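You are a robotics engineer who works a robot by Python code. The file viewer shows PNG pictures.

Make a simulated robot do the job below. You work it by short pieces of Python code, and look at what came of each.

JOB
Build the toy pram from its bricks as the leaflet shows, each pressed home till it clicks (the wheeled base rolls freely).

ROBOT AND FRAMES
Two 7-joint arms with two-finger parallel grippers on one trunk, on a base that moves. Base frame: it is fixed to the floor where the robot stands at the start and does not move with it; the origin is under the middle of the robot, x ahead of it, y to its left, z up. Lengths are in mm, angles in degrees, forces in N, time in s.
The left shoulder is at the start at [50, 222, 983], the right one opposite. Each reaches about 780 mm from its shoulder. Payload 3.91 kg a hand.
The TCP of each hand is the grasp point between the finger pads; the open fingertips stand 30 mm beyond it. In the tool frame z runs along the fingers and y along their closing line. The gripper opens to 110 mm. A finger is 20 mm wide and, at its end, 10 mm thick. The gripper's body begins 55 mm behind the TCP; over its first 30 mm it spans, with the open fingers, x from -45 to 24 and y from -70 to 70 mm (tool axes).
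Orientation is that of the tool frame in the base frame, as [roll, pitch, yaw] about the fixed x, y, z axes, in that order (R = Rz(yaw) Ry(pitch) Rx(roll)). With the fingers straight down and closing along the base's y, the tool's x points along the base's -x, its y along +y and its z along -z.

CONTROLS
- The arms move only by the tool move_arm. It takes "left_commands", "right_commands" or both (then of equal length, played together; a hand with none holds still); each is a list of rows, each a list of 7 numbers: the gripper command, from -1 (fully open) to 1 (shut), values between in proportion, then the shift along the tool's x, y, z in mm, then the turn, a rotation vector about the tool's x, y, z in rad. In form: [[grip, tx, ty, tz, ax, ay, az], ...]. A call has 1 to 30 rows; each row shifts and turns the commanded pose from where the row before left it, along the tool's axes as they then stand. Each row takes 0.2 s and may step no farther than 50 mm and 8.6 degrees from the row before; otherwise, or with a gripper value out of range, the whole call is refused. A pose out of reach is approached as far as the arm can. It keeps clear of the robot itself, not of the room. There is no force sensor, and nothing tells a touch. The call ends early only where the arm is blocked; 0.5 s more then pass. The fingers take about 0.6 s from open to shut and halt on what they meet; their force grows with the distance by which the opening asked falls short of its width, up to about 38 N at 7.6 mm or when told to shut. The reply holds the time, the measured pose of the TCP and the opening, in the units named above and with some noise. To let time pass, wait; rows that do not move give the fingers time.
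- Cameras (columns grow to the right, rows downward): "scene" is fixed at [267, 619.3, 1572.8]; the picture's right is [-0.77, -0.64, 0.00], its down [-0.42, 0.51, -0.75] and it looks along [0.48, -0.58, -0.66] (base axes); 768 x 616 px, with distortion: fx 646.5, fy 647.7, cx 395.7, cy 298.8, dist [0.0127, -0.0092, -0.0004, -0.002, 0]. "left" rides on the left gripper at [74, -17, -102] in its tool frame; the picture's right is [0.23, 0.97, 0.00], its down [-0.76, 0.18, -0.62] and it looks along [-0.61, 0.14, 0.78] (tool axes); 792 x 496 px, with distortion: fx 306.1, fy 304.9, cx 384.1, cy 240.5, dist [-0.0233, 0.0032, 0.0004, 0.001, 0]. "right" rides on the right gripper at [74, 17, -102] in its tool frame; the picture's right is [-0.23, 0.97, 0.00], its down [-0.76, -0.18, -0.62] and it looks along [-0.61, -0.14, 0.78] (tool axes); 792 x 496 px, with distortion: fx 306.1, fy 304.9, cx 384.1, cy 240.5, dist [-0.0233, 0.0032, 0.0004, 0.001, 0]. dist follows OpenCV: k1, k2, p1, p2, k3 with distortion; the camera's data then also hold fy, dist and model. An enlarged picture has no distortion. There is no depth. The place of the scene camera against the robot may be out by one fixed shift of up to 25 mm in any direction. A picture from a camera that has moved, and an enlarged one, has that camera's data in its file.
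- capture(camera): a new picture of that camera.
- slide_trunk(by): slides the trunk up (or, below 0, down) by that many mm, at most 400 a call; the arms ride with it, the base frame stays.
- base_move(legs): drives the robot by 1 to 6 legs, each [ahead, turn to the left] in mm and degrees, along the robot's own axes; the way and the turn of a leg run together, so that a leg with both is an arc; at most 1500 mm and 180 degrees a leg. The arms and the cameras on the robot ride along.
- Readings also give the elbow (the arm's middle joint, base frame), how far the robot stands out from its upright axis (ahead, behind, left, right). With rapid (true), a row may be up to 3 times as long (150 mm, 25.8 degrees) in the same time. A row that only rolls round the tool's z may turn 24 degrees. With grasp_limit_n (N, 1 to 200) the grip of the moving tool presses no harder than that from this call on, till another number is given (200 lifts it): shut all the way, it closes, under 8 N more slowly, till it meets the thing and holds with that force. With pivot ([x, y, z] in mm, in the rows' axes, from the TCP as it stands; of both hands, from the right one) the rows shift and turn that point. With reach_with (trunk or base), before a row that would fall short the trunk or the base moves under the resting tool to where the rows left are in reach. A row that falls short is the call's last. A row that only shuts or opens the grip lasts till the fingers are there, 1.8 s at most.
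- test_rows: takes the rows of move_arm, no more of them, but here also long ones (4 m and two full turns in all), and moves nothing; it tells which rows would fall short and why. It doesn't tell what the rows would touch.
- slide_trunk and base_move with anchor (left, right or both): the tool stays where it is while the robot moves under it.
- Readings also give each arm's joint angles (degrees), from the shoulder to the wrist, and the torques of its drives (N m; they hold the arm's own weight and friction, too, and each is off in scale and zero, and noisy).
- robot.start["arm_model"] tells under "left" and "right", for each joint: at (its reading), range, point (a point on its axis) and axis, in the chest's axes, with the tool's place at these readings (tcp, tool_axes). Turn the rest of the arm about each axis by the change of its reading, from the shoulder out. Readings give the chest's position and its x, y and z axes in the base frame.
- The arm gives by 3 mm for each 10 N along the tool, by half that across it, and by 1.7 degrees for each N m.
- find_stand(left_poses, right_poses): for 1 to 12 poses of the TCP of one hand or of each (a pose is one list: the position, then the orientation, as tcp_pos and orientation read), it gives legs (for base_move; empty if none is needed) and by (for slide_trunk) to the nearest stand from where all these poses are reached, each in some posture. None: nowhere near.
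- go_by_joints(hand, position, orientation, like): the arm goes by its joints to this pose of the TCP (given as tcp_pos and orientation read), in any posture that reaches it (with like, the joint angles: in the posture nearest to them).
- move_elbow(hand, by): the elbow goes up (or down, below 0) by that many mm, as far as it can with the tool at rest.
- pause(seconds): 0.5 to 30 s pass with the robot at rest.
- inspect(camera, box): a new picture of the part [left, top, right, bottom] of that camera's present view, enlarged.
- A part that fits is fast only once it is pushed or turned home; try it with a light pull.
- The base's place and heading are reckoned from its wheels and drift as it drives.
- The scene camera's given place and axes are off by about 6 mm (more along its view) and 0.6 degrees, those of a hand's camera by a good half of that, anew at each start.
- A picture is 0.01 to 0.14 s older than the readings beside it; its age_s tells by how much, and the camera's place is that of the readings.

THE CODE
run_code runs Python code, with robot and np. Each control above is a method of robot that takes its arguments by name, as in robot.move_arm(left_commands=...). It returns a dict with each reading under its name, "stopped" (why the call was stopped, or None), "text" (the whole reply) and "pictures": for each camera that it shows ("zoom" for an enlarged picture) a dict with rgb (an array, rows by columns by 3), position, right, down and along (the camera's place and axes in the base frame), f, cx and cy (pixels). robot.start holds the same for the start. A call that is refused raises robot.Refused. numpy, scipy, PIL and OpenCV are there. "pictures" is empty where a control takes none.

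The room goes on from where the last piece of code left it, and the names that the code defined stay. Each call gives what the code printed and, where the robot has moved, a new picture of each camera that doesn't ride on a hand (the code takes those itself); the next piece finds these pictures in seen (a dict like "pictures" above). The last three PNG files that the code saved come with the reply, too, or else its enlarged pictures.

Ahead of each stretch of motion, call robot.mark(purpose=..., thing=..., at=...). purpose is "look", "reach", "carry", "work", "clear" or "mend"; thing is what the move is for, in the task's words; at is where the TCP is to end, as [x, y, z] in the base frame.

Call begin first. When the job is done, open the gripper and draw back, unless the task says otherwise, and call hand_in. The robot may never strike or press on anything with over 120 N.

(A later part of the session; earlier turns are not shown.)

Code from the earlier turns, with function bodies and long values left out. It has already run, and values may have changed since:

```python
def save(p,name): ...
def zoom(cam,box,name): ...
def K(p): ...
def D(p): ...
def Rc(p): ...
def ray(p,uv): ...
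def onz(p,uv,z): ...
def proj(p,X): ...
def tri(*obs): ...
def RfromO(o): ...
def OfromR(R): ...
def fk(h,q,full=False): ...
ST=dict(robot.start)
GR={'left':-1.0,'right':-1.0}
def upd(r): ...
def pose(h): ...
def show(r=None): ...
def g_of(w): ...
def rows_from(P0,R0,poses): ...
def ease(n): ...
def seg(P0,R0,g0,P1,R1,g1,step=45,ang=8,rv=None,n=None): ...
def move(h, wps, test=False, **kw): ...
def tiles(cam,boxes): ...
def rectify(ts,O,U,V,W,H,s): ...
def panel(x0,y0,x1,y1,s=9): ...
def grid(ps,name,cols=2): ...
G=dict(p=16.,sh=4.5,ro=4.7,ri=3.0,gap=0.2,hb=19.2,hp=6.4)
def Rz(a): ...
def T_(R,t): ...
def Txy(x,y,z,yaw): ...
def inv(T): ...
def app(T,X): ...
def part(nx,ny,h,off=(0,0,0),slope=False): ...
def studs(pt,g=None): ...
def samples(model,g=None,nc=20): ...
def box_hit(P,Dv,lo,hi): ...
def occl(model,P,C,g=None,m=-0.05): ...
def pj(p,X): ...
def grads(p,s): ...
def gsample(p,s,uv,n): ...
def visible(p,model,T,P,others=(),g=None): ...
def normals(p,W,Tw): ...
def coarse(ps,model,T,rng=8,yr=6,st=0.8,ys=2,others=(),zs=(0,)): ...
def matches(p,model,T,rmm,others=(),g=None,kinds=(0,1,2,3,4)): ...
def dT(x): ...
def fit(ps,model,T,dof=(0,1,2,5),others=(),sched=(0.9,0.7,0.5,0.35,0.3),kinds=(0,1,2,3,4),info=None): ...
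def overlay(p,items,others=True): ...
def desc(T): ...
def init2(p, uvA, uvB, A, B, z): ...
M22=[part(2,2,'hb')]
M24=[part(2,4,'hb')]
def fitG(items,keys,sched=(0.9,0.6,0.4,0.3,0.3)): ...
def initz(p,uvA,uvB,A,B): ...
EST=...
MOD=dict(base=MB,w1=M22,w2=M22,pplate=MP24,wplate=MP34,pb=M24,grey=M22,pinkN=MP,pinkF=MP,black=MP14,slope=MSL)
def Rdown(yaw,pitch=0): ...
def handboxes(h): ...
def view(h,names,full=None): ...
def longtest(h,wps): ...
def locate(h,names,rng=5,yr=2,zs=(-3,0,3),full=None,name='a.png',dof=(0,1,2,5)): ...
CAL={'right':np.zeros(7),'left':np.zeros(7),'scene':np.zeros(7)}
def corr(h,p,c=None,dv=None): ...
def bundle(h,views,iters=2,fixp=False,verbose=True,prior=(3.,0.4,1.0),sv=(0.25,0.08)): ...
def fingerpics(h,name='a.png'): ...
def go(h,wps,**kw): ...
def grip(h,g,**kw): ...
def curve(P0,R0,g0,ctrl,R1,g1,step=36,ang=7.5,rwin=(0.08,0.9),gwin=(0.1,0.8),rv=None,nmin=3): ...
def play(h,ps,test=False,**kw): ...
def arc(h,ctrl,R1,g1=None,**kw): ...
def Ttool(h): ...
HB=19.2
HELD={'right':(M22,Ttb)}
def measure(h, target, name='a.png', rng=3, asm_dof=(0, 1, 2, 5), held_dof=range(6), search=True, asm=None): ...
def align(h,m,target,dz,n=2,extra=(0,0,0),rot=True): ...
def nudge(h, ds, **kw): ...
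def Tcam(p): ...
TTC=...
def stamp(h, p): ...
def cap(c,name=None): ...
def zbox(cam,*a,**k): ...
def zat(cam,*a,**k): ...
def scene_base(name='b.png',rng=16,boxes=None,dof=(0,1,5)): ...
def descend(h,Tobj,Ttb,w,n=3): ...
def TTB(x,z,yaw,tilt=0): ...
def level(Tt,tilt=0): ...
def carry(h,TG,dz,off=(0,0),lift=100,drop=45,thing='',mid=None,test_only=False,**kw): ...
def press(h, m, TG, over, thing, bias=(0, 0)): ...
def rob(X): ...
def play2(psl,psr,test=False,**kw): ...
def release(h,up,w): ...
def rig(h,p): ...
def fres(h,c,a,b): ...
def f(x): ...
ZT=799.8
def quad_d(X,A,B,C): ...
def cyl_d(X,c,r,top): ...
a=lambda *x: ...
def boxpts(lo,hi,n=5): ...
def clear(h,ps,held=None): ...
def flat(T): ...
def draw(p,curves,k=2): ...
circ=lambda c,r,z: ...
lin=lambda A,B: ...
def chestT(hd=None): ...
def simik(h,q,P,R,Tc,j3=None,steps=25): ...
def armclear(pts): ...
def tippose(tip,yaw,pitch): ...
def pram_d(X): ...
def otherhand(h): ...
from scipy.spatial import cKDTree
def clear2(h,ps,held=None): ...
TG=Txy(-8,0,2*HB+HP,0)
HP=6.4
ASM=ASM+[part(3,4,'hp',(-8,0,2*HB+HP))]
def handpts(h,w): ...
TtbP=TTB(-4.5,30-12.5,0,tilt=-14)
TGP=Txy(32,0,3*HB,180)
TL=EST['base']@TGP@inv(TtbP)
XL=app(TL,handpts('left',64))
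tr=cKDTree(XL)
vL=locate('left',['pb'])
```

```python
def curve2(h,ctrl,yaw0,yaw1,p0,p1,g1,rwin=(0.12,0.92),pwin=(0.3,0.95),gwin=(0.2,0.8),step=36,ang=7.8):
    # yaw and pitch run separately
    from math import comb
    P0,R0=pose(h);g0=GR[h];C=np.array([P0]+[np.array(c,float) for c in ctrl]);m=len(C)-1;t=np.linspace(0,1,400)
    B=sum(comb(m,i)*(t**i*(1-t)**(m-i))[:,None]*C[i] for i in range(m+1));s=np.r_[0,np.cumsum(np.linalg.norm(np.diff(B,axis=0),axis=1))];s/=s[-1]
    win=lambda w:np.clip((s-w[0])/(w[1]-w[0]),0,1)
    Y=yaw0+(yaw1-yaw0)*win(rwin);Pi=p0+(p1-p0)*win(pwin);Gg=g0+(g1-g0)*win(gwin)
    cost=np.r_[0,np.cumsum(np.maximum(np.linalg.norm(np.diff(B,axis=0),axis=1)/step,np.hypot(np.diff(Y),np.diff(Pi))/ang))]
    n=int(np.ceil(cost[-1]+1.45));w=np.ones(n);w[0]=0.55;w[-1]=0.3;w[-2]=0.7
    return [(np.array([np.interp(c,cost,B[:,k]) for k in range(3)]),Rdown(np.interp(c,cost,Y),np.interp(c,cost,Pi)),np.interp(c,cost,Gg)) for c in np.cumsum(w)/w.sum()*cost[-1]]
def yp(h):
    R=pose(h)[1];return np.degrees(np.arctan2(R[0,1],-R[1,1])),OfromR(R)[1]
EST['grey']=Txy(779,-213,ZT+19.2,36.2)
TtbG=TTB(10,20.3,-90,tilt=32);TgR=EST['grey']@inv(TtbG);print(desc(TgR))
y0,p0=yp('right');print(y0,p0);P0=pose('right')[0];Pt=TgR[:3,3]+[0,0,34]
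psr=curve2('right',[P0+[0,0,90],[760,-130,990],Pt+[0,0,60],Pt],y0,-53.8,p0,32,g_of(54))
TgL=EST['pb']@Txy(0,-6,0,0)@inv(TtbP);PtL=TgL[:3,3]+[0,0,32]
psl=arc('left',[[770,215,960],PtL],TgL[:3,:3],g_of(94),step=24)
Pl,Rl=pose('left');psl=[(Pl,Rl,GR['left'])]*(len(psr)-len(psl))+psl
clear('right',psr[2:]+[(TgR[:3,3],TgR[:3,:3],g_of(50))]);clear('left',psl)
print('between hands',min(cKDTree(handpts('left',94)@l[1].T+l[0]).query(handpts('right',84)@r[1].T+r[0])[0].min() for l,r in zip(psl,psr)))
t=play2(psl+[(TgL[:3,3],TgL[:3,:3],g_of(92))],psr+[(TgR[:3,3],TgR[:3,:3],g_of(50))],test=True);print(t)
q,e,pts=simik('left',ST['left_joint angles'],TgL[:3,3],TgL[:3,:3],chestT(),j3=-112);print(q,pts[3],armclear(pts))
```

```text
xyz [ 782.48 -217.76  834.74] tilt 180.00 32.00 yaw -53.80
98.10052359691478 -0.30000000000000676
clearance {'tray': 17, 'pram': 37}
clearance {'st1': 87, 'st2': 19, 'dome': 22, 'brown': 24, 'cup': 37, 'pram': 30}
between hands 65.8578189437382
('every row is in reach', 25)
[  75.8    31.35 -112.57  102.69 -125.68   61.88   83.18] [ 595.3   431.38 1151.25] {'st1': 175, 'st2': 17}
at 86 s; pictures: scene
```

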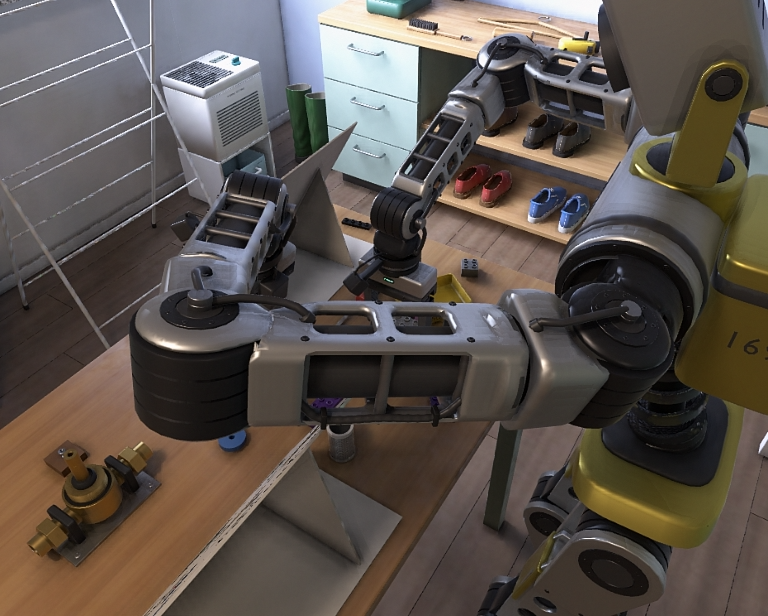

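```python
for j3 in(-120,-130,-138):
    q,e,pts=simik('left',ST['left_joint angles'],TgL[:3,3],TgL[:3,:3],chestT(),j3=j3);print(q.round(0),pts[3].round(0),armclear(pts),end=' | now: ')
    q,e,pts=simik('left',ST['left_joint angles'],*pose('left'),chestT(),j3=j3);print(pts[3].round(0))
robot.mark(purpose='reach',thing='purple 2x4 brick and dark grey 2x2 brick',at=[float(x) for x in TgL[:3,3]])
upd(robot.move_elbow(hand='left',by=55));show()
q,e,pts=simik('left',ST['left_joint angles'],PtL,TgL[:3,:3],chestT(),j3=ST['left_joint angles'][2]);print(q.round(0),pts[3].round(0),armclear(pts))
psl=arc('left',[[770,215,960],PtL],TgL[:3,:3],g_of(94),step=24)
Pl,Rl=pose('left');psl=[(Pl,Rl,GR['left'])]*(len(psr)-len(psl))+psl
t=play2(psl,psr,test=True);print(t)
if 'every' in t[0]:
    play2(psl,psr)
    vL=locate('left',['pb'],name='a.png');vL['cal']=CAL['left'].copy();print('L in tool',desc(inv(Ttool('left'))@vL['T']['pb']))
    vR=locate('right',['grey'],name='b.png',rng=6);vR['cal']=CAL['right'].copy();print('R in tool',desc(inv(Ttool('right'))@vR['T']['grey']))
    print(armclear(app(chestT(),fk('left',ST['left_joint angles'],True)[2])))
```

```text
[  82.   29. -120.  103. -123.   57.   87.] [ 608.  422. 1175.] {'st1': 175, 'st2': 34} | now: [ 557.  468. 1304.]
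[  89.   24. -130.  103. -120.   50.   92.] [ 624.  404. 1206.] {'st1': 175, 'st2': 45} | now: [ 558.  453. 1334.]
[  94.   19. -138.  103. -118.   44.   97.] [ 636.  384. 1231.] {'st1': 175, 'st2': 51} | now: [ 560.  436. 1359.]
left [795.2, 278.2, 1031.5] [179.9, -14.0, 7.8] w 90.3 q [119.5, 36.8, -130.0, 106.4, -85.1, 56.9, 61.4] elb [556.3, 450.5, 1333.0]
right [738.7, 49.2, 899.3] [-179.9, -0.3, 98.1] w 83.7 q [89.0, 18.7, -114.8, 101.9, -96.3, 65.4, -3.4] elb [743.4, -215.0, 1211.1]
t 87.3 base [355.6, 27.5, 9.8] chest [357.3, 22.6, 1223.2] stopped None
[  94.   25. -130.  107. -116.   51.   92.] [ 621.  409. 1232.] {'st1': 172, 'st2': 59}
('every row is in reach', 24)
left [751.3, 205.9, 868.1] [-180.0, -13.8, 7.2] w 94.3 q [92.5, 27.7, -125.7, 107.5, -115.8, 54.9, 88.5] elb [613.6, 419.7, 1214.1]
right [781.6, -218.3, 868.8] [179.6, 32.2, -54.3] w 53.8 q [85.3, 63.8, -120.0, 87.3, -53.9, 62.5, 69.1] elb [635.9, -416.6, 1189.7]
t 92.5 base [355.6, 27.5, 9.8] chest [357.7, 23.1, 1213.4] stopped None
pb xyz [753.53 212.8  819.75] tilt 0.00 0.00 yaw 7.33 n 500 rms 0.057
L in tool xyz [-8.55 -6.57 47.69] tilt -179.97 -13.80 yaw -0.13
grey xyz [ 777.09 -214.57  818.86] tilt 0.00 0.00 yaw 36.39 n 269 rms 0.104
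R in tool xyz [21.82  1.17 45.28] tilt 147.80 0.03 yaw -90.59
{'st1': 171, 'st2': 54}
at 93 s; pictures: scene, a.png, b.png
```

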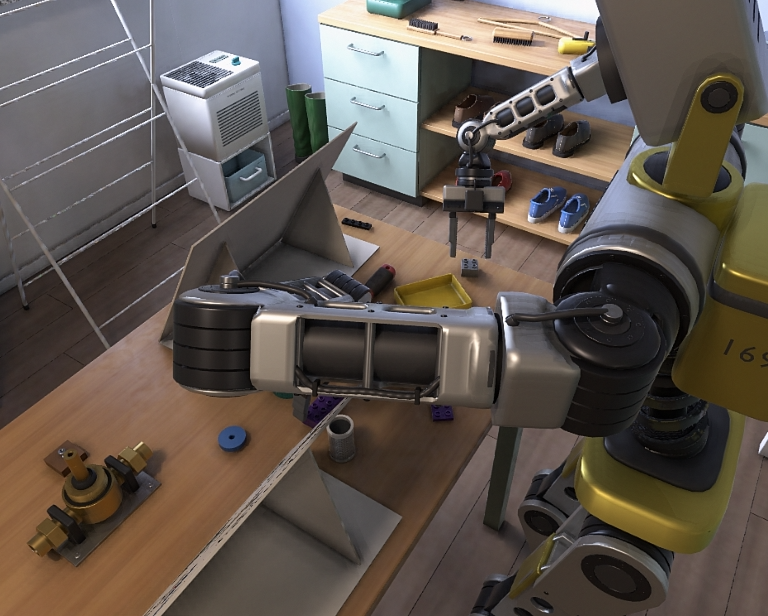

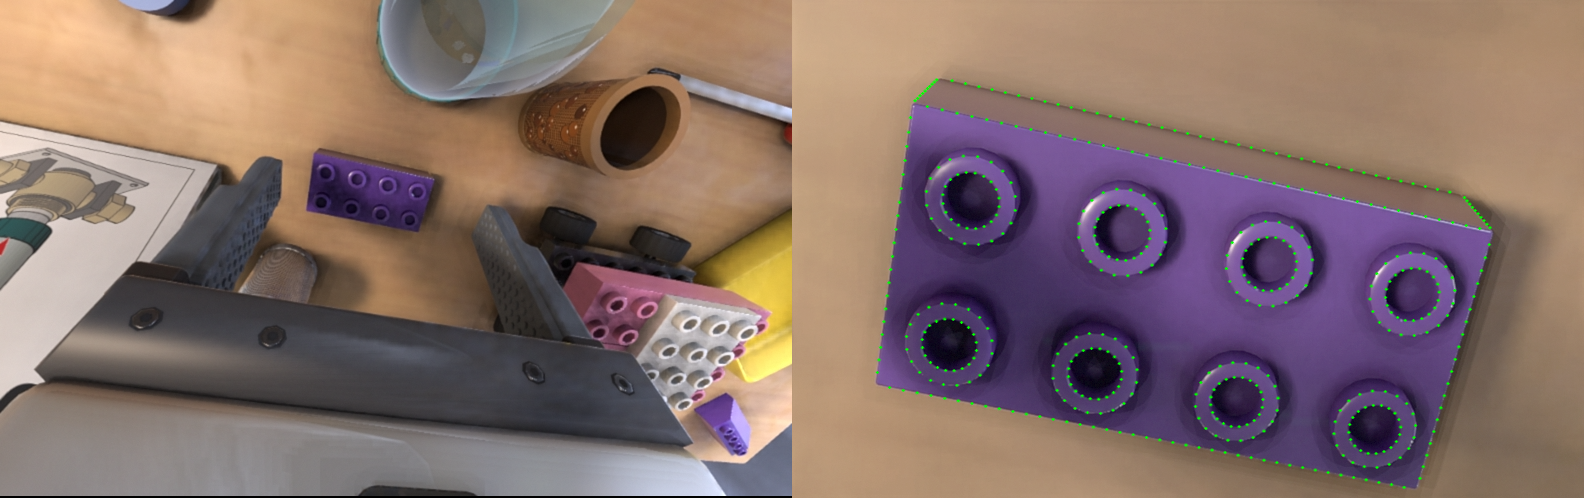

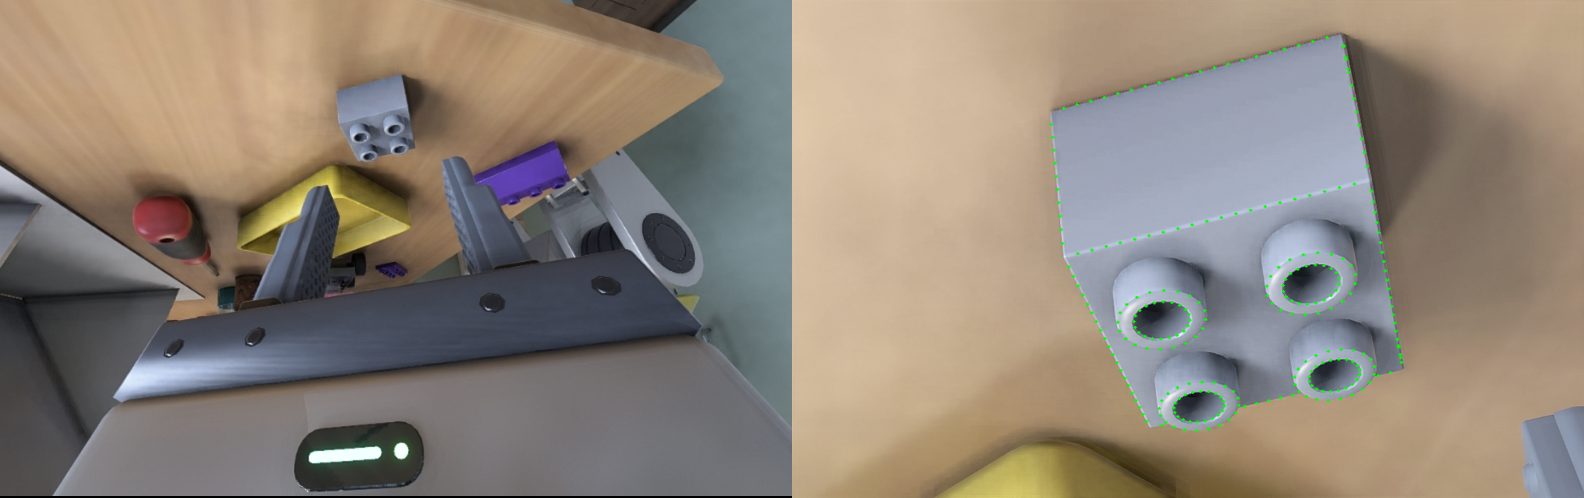

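```python
fr=corr('right',vR['full']);print('tray corners',[onz(fr,uv,822).round(0) for uv in[(335,168),(408,228),(238,247)]])
def descend_ps(h,Tn,w):
    P0,R0=pose(h);ps=seg(P0,R0,GR[h],Tn[:3,3],Tn[:3,:3],g_of(w),n=3)
    return [(P0+(Tn[:3,3]-P0)*np.array([s,s,sz]),R,g) for (P,R,g),s,sz in zip(ps,[0.8,1,1],[0.45,0.85,1])]
EST['pb']=vL['T']['pb'];EST['grey']=vR['T']['grey']
psl=descend_ps('left',EST['pb']@Txy(0,-5,0,0)@inv(TtbP),88);psr=descend_ps('right',EST['grey']@inv(TtbG),46)
clear('left',psl);clear('right',psr)
play2(psl,psr)
vL=locate('left',['pb'],name='a.png',rng=3);vL['cal']=CAL['left'].copy();TmL=inv(Ttool('left'))@vL['T']['pb'];print('L in tool',desc(TmL),TtbP[:3,3])
vR=locate('right',['grey'],name='b.png',rng=3);vR['cal']=CAL['right'].copy();TmR=inv(Ttool('right'))@vR['T']['grey'];print('R in tool',desc(TmR),TtbG[:3,3])
```

```text
tray corners [array([ 792., -188.,  822.]), array([ 707., -116.,  822.]), array([838., -57., 822.])]
clearance {'st2': 14, 'dome': 28, 'brown': 28, 'cup': 18, 'pram': 29}
clearance {'tray': 16}
left [750.9, 207.9, 835.3] [-180.0, -13.9, 7.2] w 88.3 q [85.1, 27.0, -125.5, 102.5, -121.7, 53.1, 89.0] elb [616.8, 414.9, 1188.0]
right [781.2, -219.7, 834.4] [-179.7, 31.6, -53.4] w 45.8 q [77.9, 59.8, -119.3, 81.0, -52.3, 58.2, 63.5] elb [645.2, -403.0, 1182.6]
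t 93.6 base [355.7, 27.5, 9.8] chest [357.3, 23.5, 1227.5] stopped None
pb xyz [754.03 211.59 818.41] tilt 0.00 0.00 yaw 7.32 n 500 rms 0.056
L in tool xyz [-0.59 -3.27 17.25] tilt -179.97 -13.90 yaw -0.12 [-1.34  0.   16.78]
grey xyz [ 777.37 -213.74  818.64] tilt 0.00 0.00 yaw 36.80 n 294 rms 0.094
R in tool xyz [ 2.23 -0.39 17.13] tilt 148.40 -0.41 yaw -90.17 [ 3.34  0.   16.47]
at 94 s; pictures: scene, a.png, b.png
```

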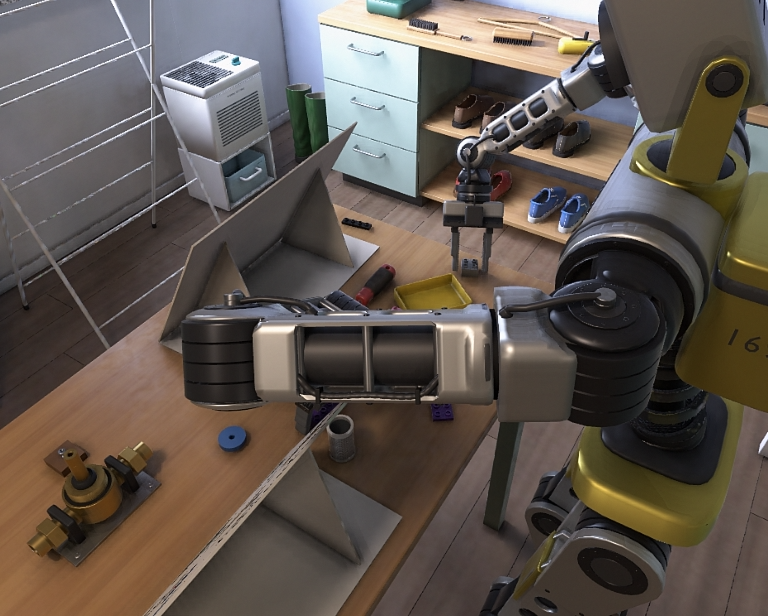

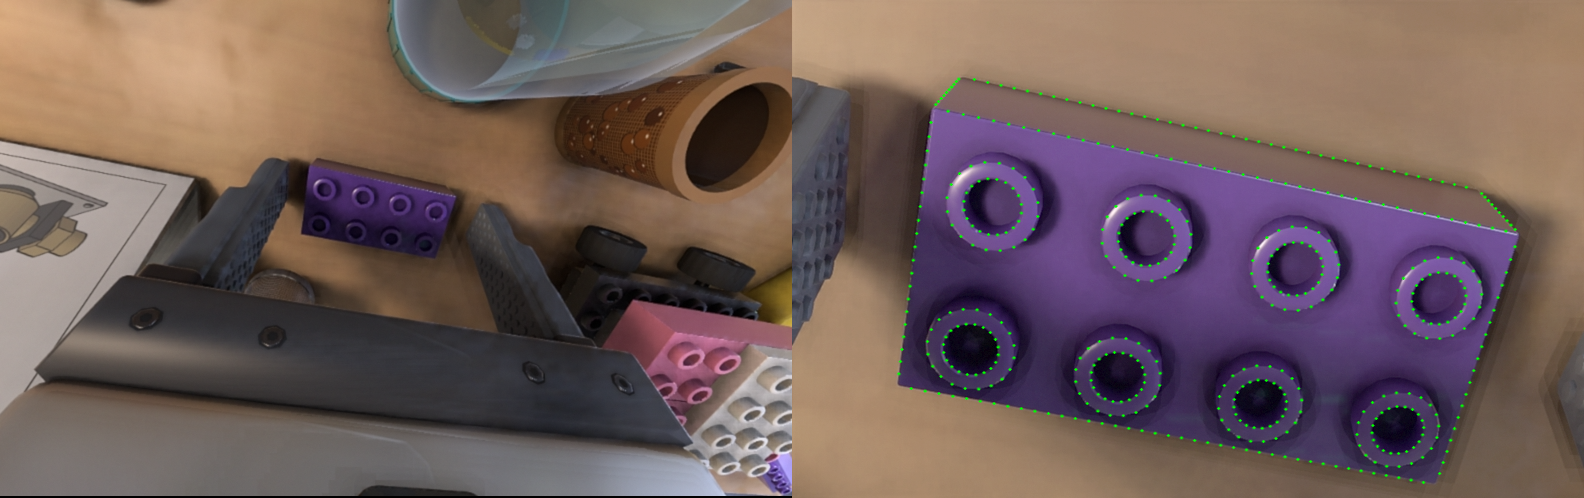

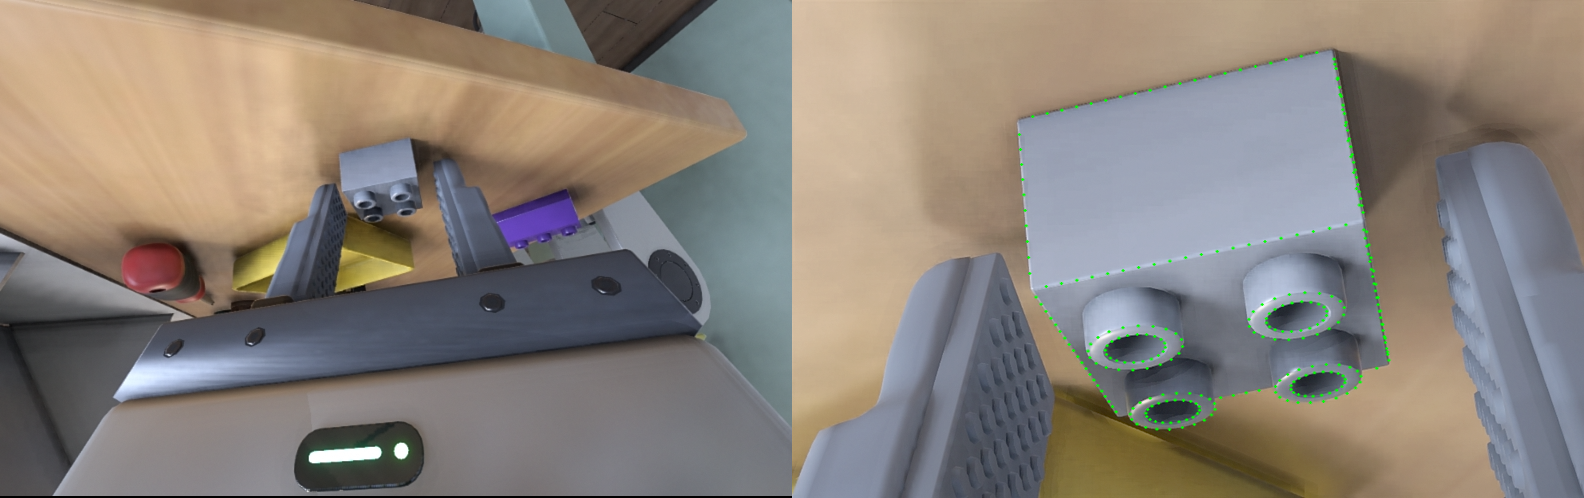

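```python
upd(robot.move_arm(left_commands=[[1,0,0,0,0,0,0]],right_commands=[[1,0,0,0,0,0,0]]));GR['left']=GR['right']=1.0;show()
TmL[1,3]=0;TmR[1,3]=0;HELD['left']=(M24,TmL);HELD['right']=(M22,TmR)
TGG=Txy(-48,0,3*HB,-90)
Tl=EST['base']@Txy(4,0,20,0)@TGP@inv(TmL);Tr=EST['base']@Txy(-110,0,40,0)@TGG@inv(TmR);print(desc(Tl),desc(Tr))
P0=pose('left')[0];y0,p0=yp('left');Pt=Tl[:3,3]
psl=curve2('left',[P0+[0,-4,130],Pt+[8,30,70],Pt],y0,-81.7,p0,p0,1.0,rwin=(0.3,0.92));psl[-1]=(Pt,Tl[:3,:3],1.0)
P0=pose('right')[0];y0,p0=yp('right');Pt=Tr[:3,3]
psr=curve2('right',[P0+[0,0,110],Pt],y0,-81.7,p0,p0,1.0,rwin=(0.25,0.95),step=16)
print(np.array([np.r_[p[0],OfromR(p[1])] for p in psl]),len(psr))
clear('left',psl[:-1],HELD['left']+(64,));clear('right',psr,HELD['right']+(32,))
print(play2(psl,psr,test=True))
```

```text
left [751.1, 208.0, 835.1] [-180.0, -13.9, 7.6] w 62.5 q [85.0, 27.0, -125.4, 102.4, -121.8, 53.2, 89.3] elb [614.8, 417.7, 1191.8]
right [781.2, -219.8, 834.5] [-179.7, 31.6, -53.4] w 30.5 q [77.9, 59.9, -119.3, 81.1, -52.3, 58.2, 63.6] elb [645.2, -403.0, 1182.6]
t 94.5 base [355.6, 27.5, 9.8] chest [357.3, 23.5, 1227.5] stopped None
xyz [732.8   96.24 927.31] tilt 180.00 -13.90 yaw -81.85 xyz [ 762.1  -106.29  946.18] tilt -179.70 31.60 yaw -81.94
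[[751.03 206.87 853.77 180.   -13.9    7.6 ]
 [750.44 201.55 887.32 180.   -13.9    7.6 ]
 [749.75 196.   906.5  180.   -13.9    2.95]
 [749.21 191.92 916.9  180.   -13.9   -4.42]
 [748.56 187.04 926.94 180.   -13.9  -11.79]
 [747.76 181.23 936.47 180.   -13.9  -19.16]
 [746.79 174.37 945.25 180.   -13.9  -26.53]
 [745.62 166.34 952.93 180.   -13.9  -33.89]
 [744.22 157.07 958.99 180.   -13.9  -41.26]
 [742.58 146.67 962.68 180.   -13.9  -48.63]
 [740.77 135.68 963.25 180.   -13.9  -56.  ]
 [738.9  125.07 960.4  180.   -13.9  -63.36]
 [737.13 115.67 954.65 180.   -13.9  -70.73]
 [735.53 107.84 946.85 180.   -13.9  -78.1 ]
 [733.93 100.71 936.4  180.   -13.9  -81.7 ]
 [732.8   96.24 927.31 180.   -13.9  -81.85]] 13
clearance {'st2': 15, 'dome': 27, 'brown': 34, 'cup': 31, 'pram': 20}
clearance {'tray': 16}
('every row is in reach', 16)
at 95 s; pictures: scene
```

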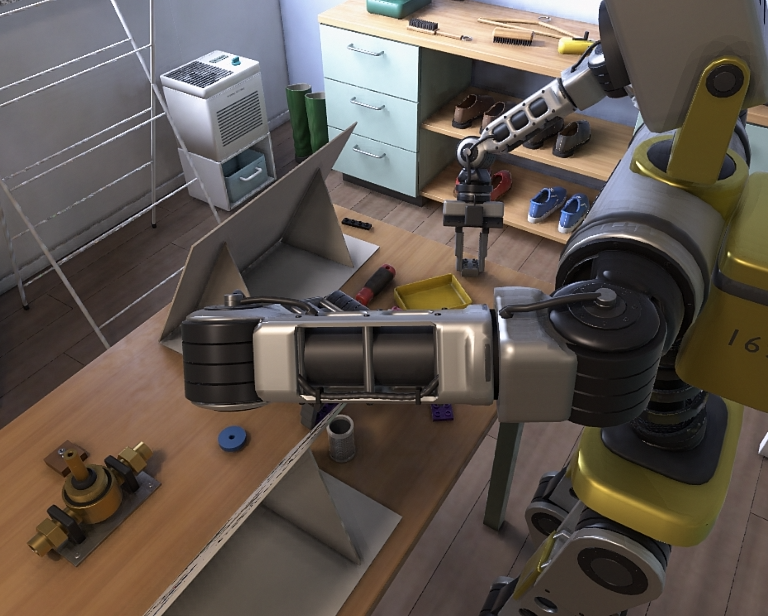

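```python
robot.mark(purpose='carry',thing='purple 2x4 brick and dark grey 2x2 brick',at=[733.,92.,907.])
play2(psl,psr)
TG=TGP
m=measure('left',TG,rng=5)
```

```text
left [734.0, 98.1, 927.0] [-179.7, -14.0, -82.2] w 62.5 q [93.8, 19.9, -117.6, 103.9, -90.6, 49.8, -9.7] elb [635.4, 385.4, 1237.9]
right [761.7, -104.9, 946.3] [179.7, 31.6, -81.5] w 30.5 q [93.7, 65.2, -119.3, 113.7, -71.0, 43.7, 124.6] elb [629.8, -420.2, 1228.7]
t 98.2 base [355.6, 27.5, 9.8] chest [358.0, 22.2, 1230.8] stopped None
held in tool xyz [-0.5  -0.29 17.19] tilt -179.88 -13.92 yaw -0.19 n 463 rms 0.067
base xyz [740.7   56.42 832.47] tilt 0.00 0.00 yaw 97.94 n 1083 rms 0.137
held vs target xyz [-6.54 -0.5  20.13] tilt 0.37 -0.08 yaw 0.11
at 98 s; pictures: scene, a.png
```

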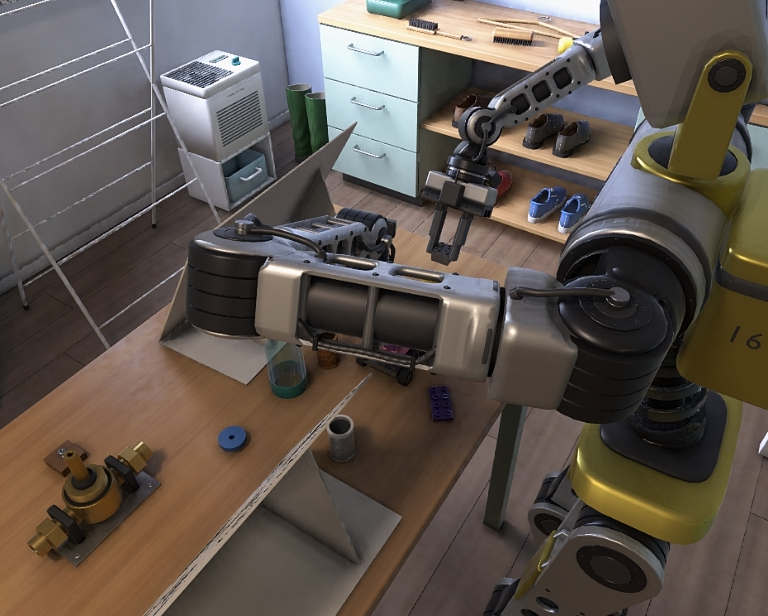

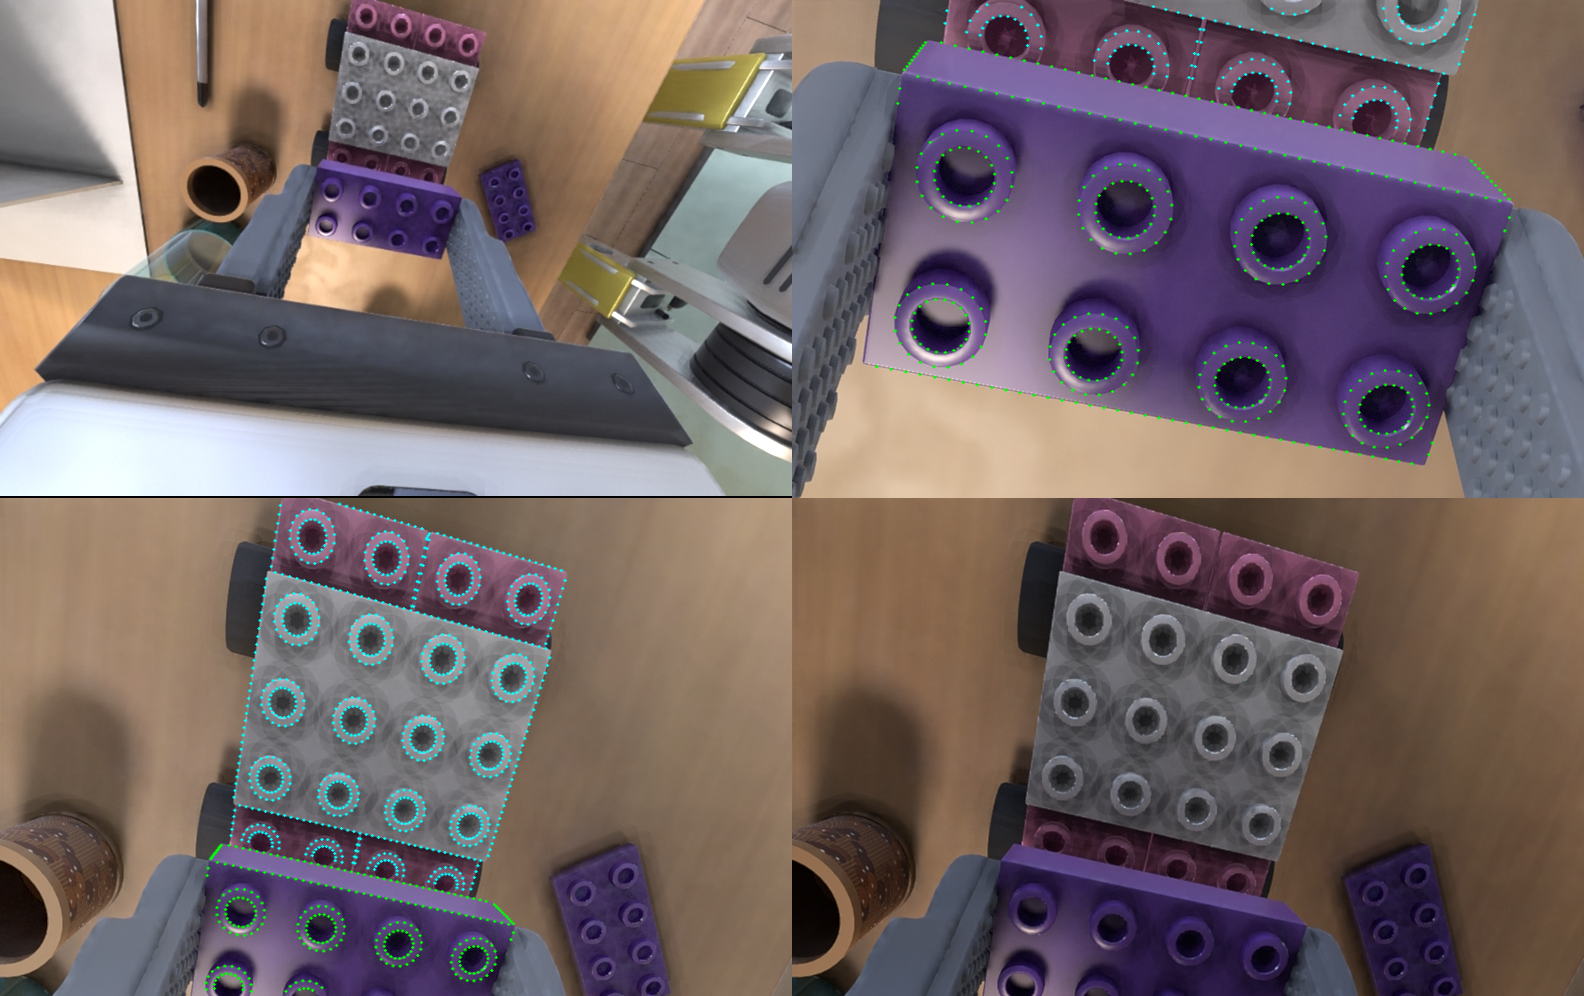

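```python
align('left',m,TG,8.2,extra=(-0.6,0,0))
m=measure('left',TG)
if np.abs(m['E'][:2,3]).max()<2.0:
    print(ST['left_joint torques'])
    press('left',m,TG,14,'purple 2x4 brick',bias=(-0.3,0))
    EST['base']=flat(Ttool('left')@HELD['left'][1]@inv(TG))
    m=measure('left',TG,name='b.png',rng=4,asm_dof=range(6))
```

```text
left at [736.1  90.3 915.9] err [ 0.67 -1.98  0.83] rot err [-0.19  0.09 -0.01] w 62.5 t 99.0 q [92.7, 18.6, -117.4, 102.3, -90.4, 49.6, -9.8] elb [637.1, 377.8, 1227.8] chest z 1225.1
held in tool xyz [-0.5 -0.3 17.2] tilt -179.86 -13.94 yaw -0.17 n 463 rms 0.070
base xyz [741.72  55.44 833.26] tilt 0.00 0.00 yaw 97.81 n 916 rms 0.131
held vs target xyz [ 0.41 -0.6   8.24] tilt -0.09 -0.16 yaw 0.11
[12.12, -0.05, 5.88, 0.96, 0.12, -0.35, 0.07]
left asked [  0.5    0.78 -22.24] went [-1.4 -2.1 -5.5] at [734.7  88.2 910.4] [-179.9, -15.0, -82.2] w 62.5 stopped None t 100.6 tq [1.79, -0.63, -4.42, -2.11, -0.96, 1.22, -0.07]
held in tool xyz [-0.51 -0.28 17.21] tilt -179.89 -13.92 yaw -0.18 n 466 rms 0.069
base xyz [740.29  51.02 832.97] tilt -0.25 0.30 yaw 97.90 n 992 rms 0.128
held vs target xyz [-1.32  0.15  3.25] tilt -0.08 -0.79 yaw 0.10
at 101 s; pictures: scene, a.png, b.png
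```

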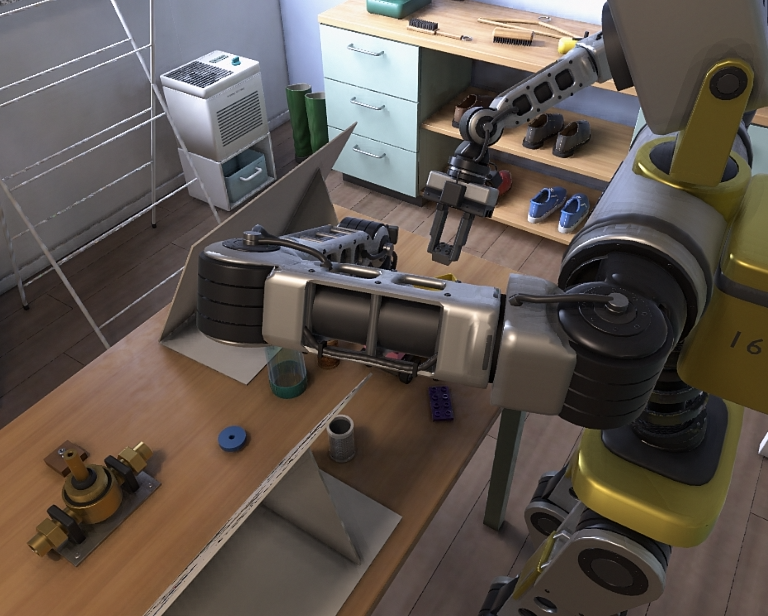

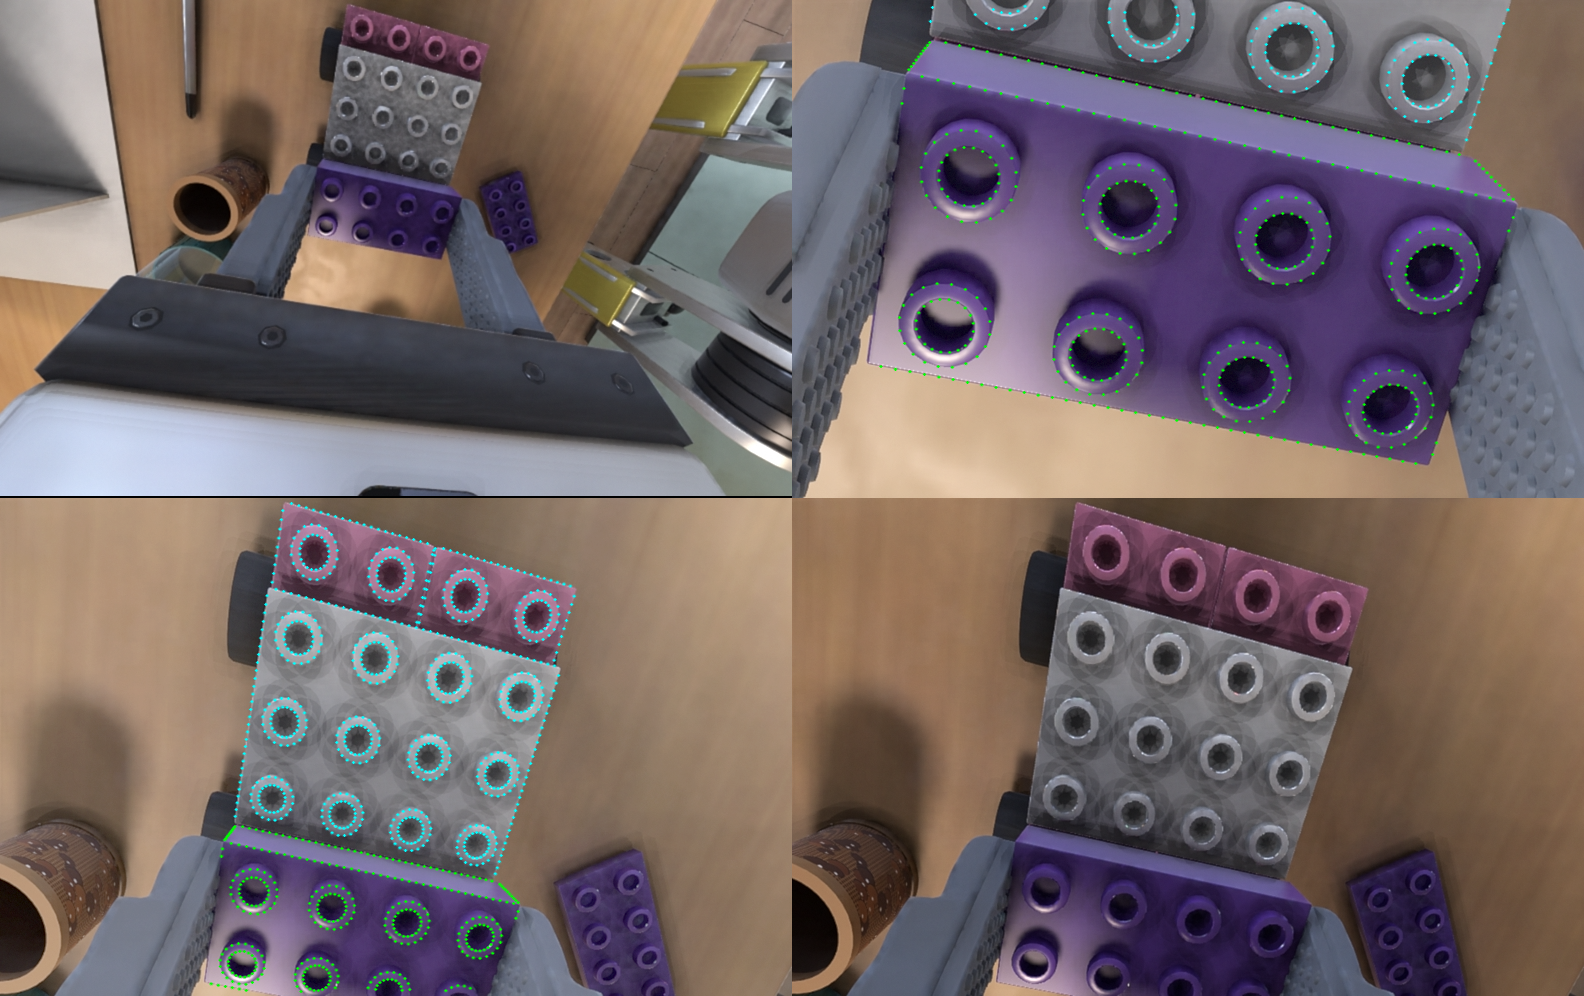

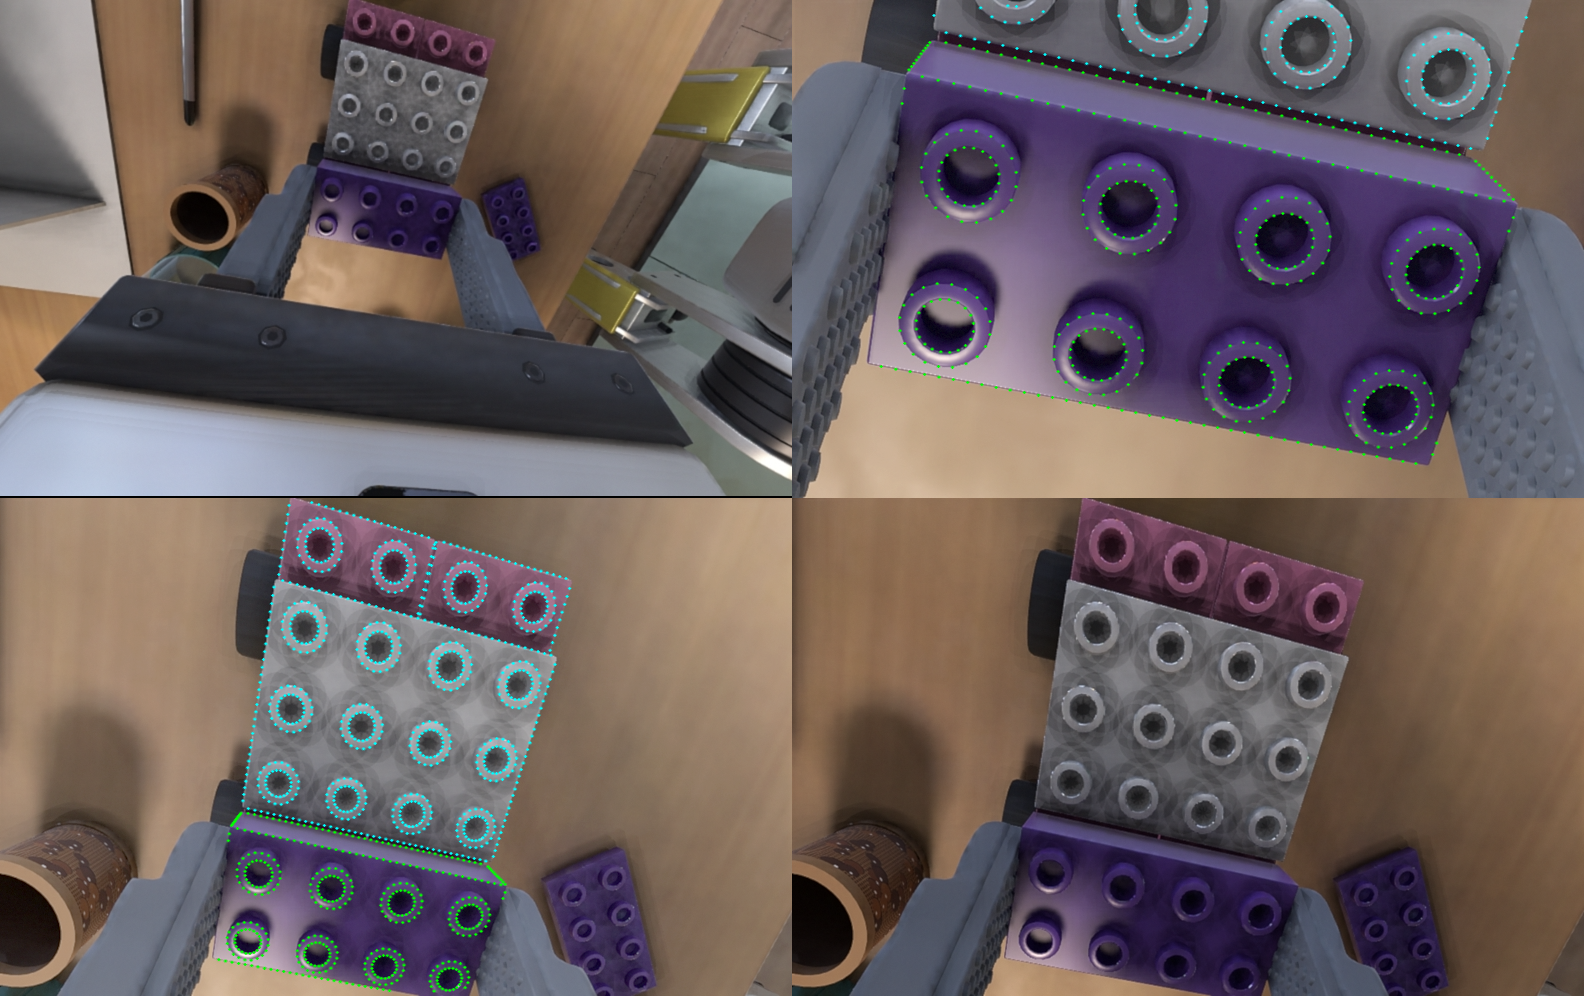

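```python
robot.mark(purpose='mend',thing='purple 2x4 brick',at=[735.,88.,912.])
nudge('left',[[0,0,7],[0,0,7],[0,0,5]])
EST['base']=flat(Ttool('left')@HELD['left'][1]@inv(TG@Txy(-1.3,0,5,0)))
m=measure('left',TG,name='b.png',rng=5)
```

```text
left asked [ 0  0 19] went [0.2 5.5 1.7] at [734.9  93.7 912.1] [179.8, -13.8, -82.1] w 62.5 stopped None t 101.7 tq [12.76, -0.79, 5.8, 0.85, 0.04, -0.25, 0.06]
held in tool xyz [-0.51 -0.29 17.19] tilt -179.84 -13.96 yaw -0.17 n 463 rms 0.068
base xyz [739.58  57.74 832.47] tilt 0.00 0.00 yaw 97.87 n 991 rms 0.130
held vs target xyz [-0.65  0.52  5.21] tilt -0.08 0.16 yaw 0.15
at 102 s; pictures: scene, b.png
```

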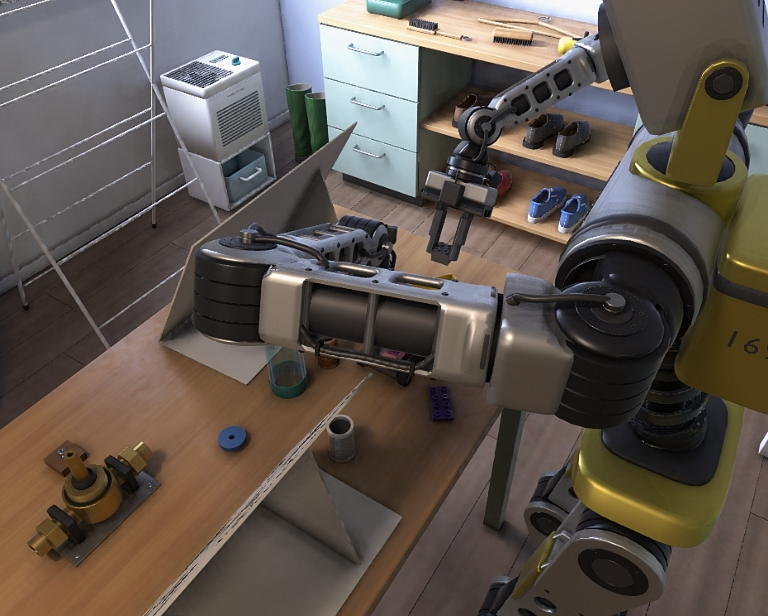

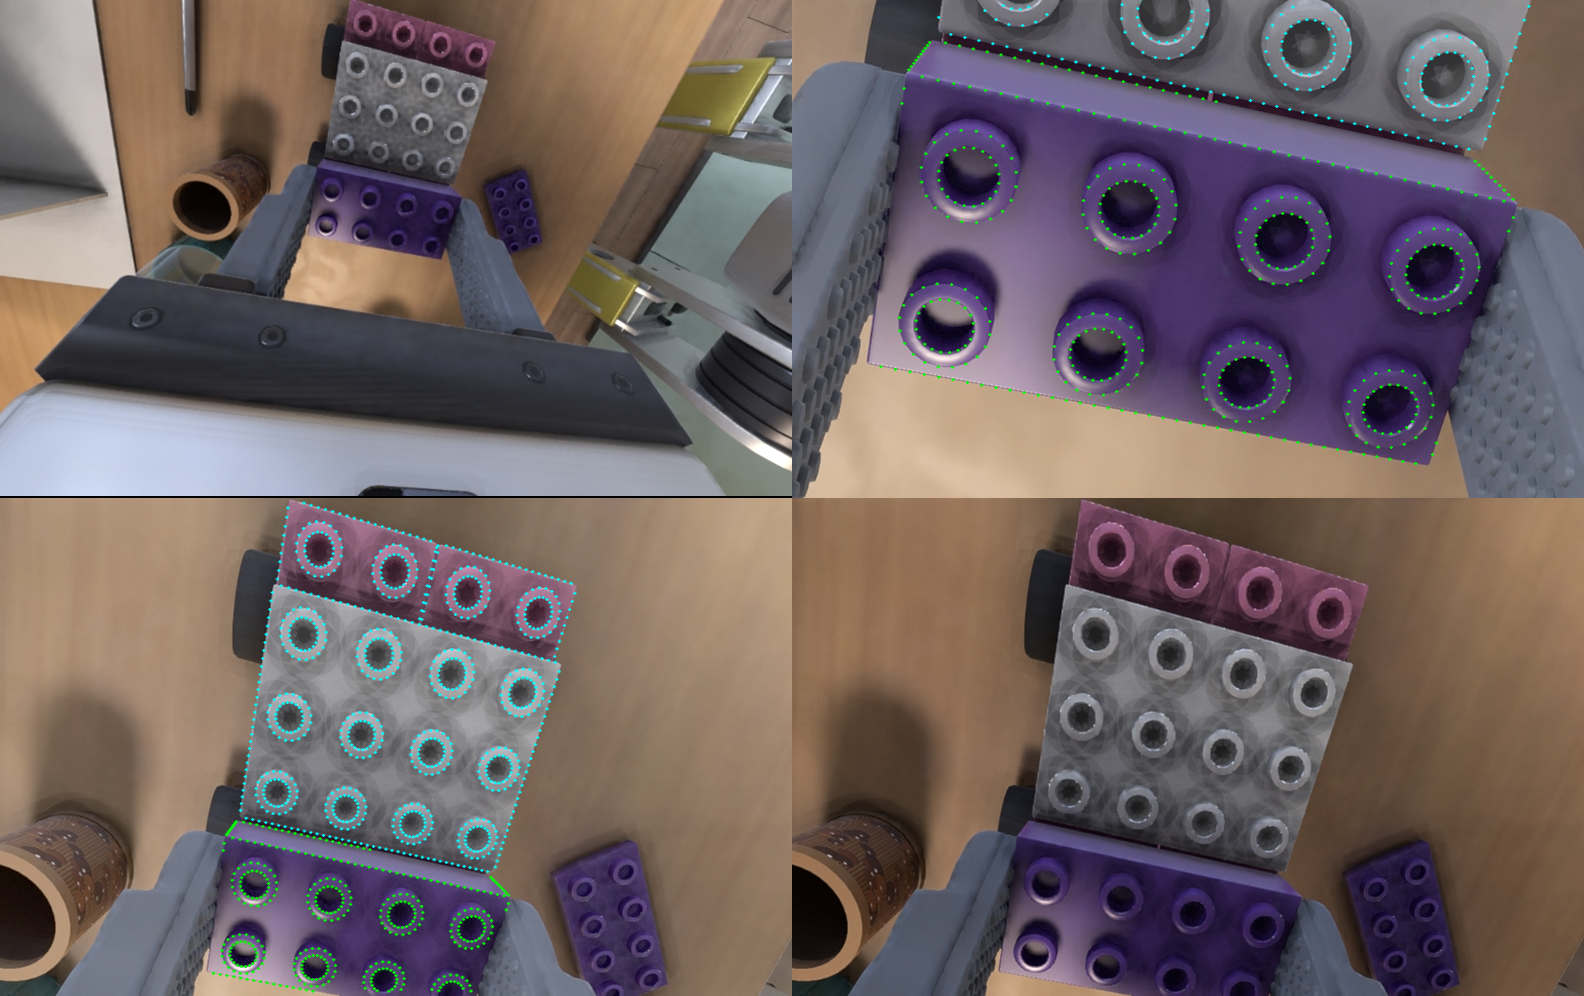

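```python
def touch(h,m,TG,to=2.2,gain=0.8,bias=(0,0)):
    Tg=m['Ta']@TG;e=m['E'][:3,3];d=-gain*(Tg[:3,:3]@np.array([e[0]-bias[0],e[1]-bias[1],0]));dz=e[2]-to
    nudge(h,[d+[0,0,-dz*0.3],[0,0,-dz*0.7]])
robot.mark(purpose='work',thing='purple 2x4 brick',at=[735.,92.,907.])
touch('left',m,TG)
m=measure('left',TG,name='a.png',rng=3)
if np.abs(m['E'][:2,3]).max()<0.6:
    nudge('left',[[0,0,-3.3]]*5)
    EST['base']=flat(Ttool('left')@HELD['left'][1]@inv(TG))
    m=measure('left',TG,name='b.png',rng=4,asm_dof=range(6))
```

```text
left asked [-0.34 -0.58 -3.01] went [ 0.  -3.1 -2.3] at [734.9  90.6 909.8] [179.9, -13.8, -82.1] w 62.5 stopped None t 102.4 tq [12.16, -0.49, 4.97, 1.0, -0.02, -0.31, 0.11]
held in tool xyz [-0.52 -0.3  17.21] tilt -179.82 -14.03 yaw -0.18 n 463 rms 0.069
base xyz [740.35  55.4  832.06] tilt 0.00 0.00 yaw 98.12 n 916 rms 0.132
held vs target xyz [-0.02 -0.16  3.31] tilt 0.04 0.23 yaw -0.07
left asked [  0.    0.  -16.5] went [-0.8 -3.  -3.7] at [734.1  87.6 906.1] [180.0, -14.4, -82.2] w 62.5 stopped None t 103.7 tq [3.49, 0.48, -2.62, -1.23, -0.61, 0.85, -0.04]
held in tool xyz [-0.52 -0.28 17.21] tilt -179.87 -14.13 yaw -0.17 n 462 rms 0.092
base xyz [739.49  51.71 832.45] tilt 0.05 0.33 yaw 97.98 n 919 rms 0.132
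held vs target xyz [-0.19 -0.14 -0.56] tilt 0.14 0.06 yaw -0.01
at 104 s; pictures: scene, a.png, b.png
```

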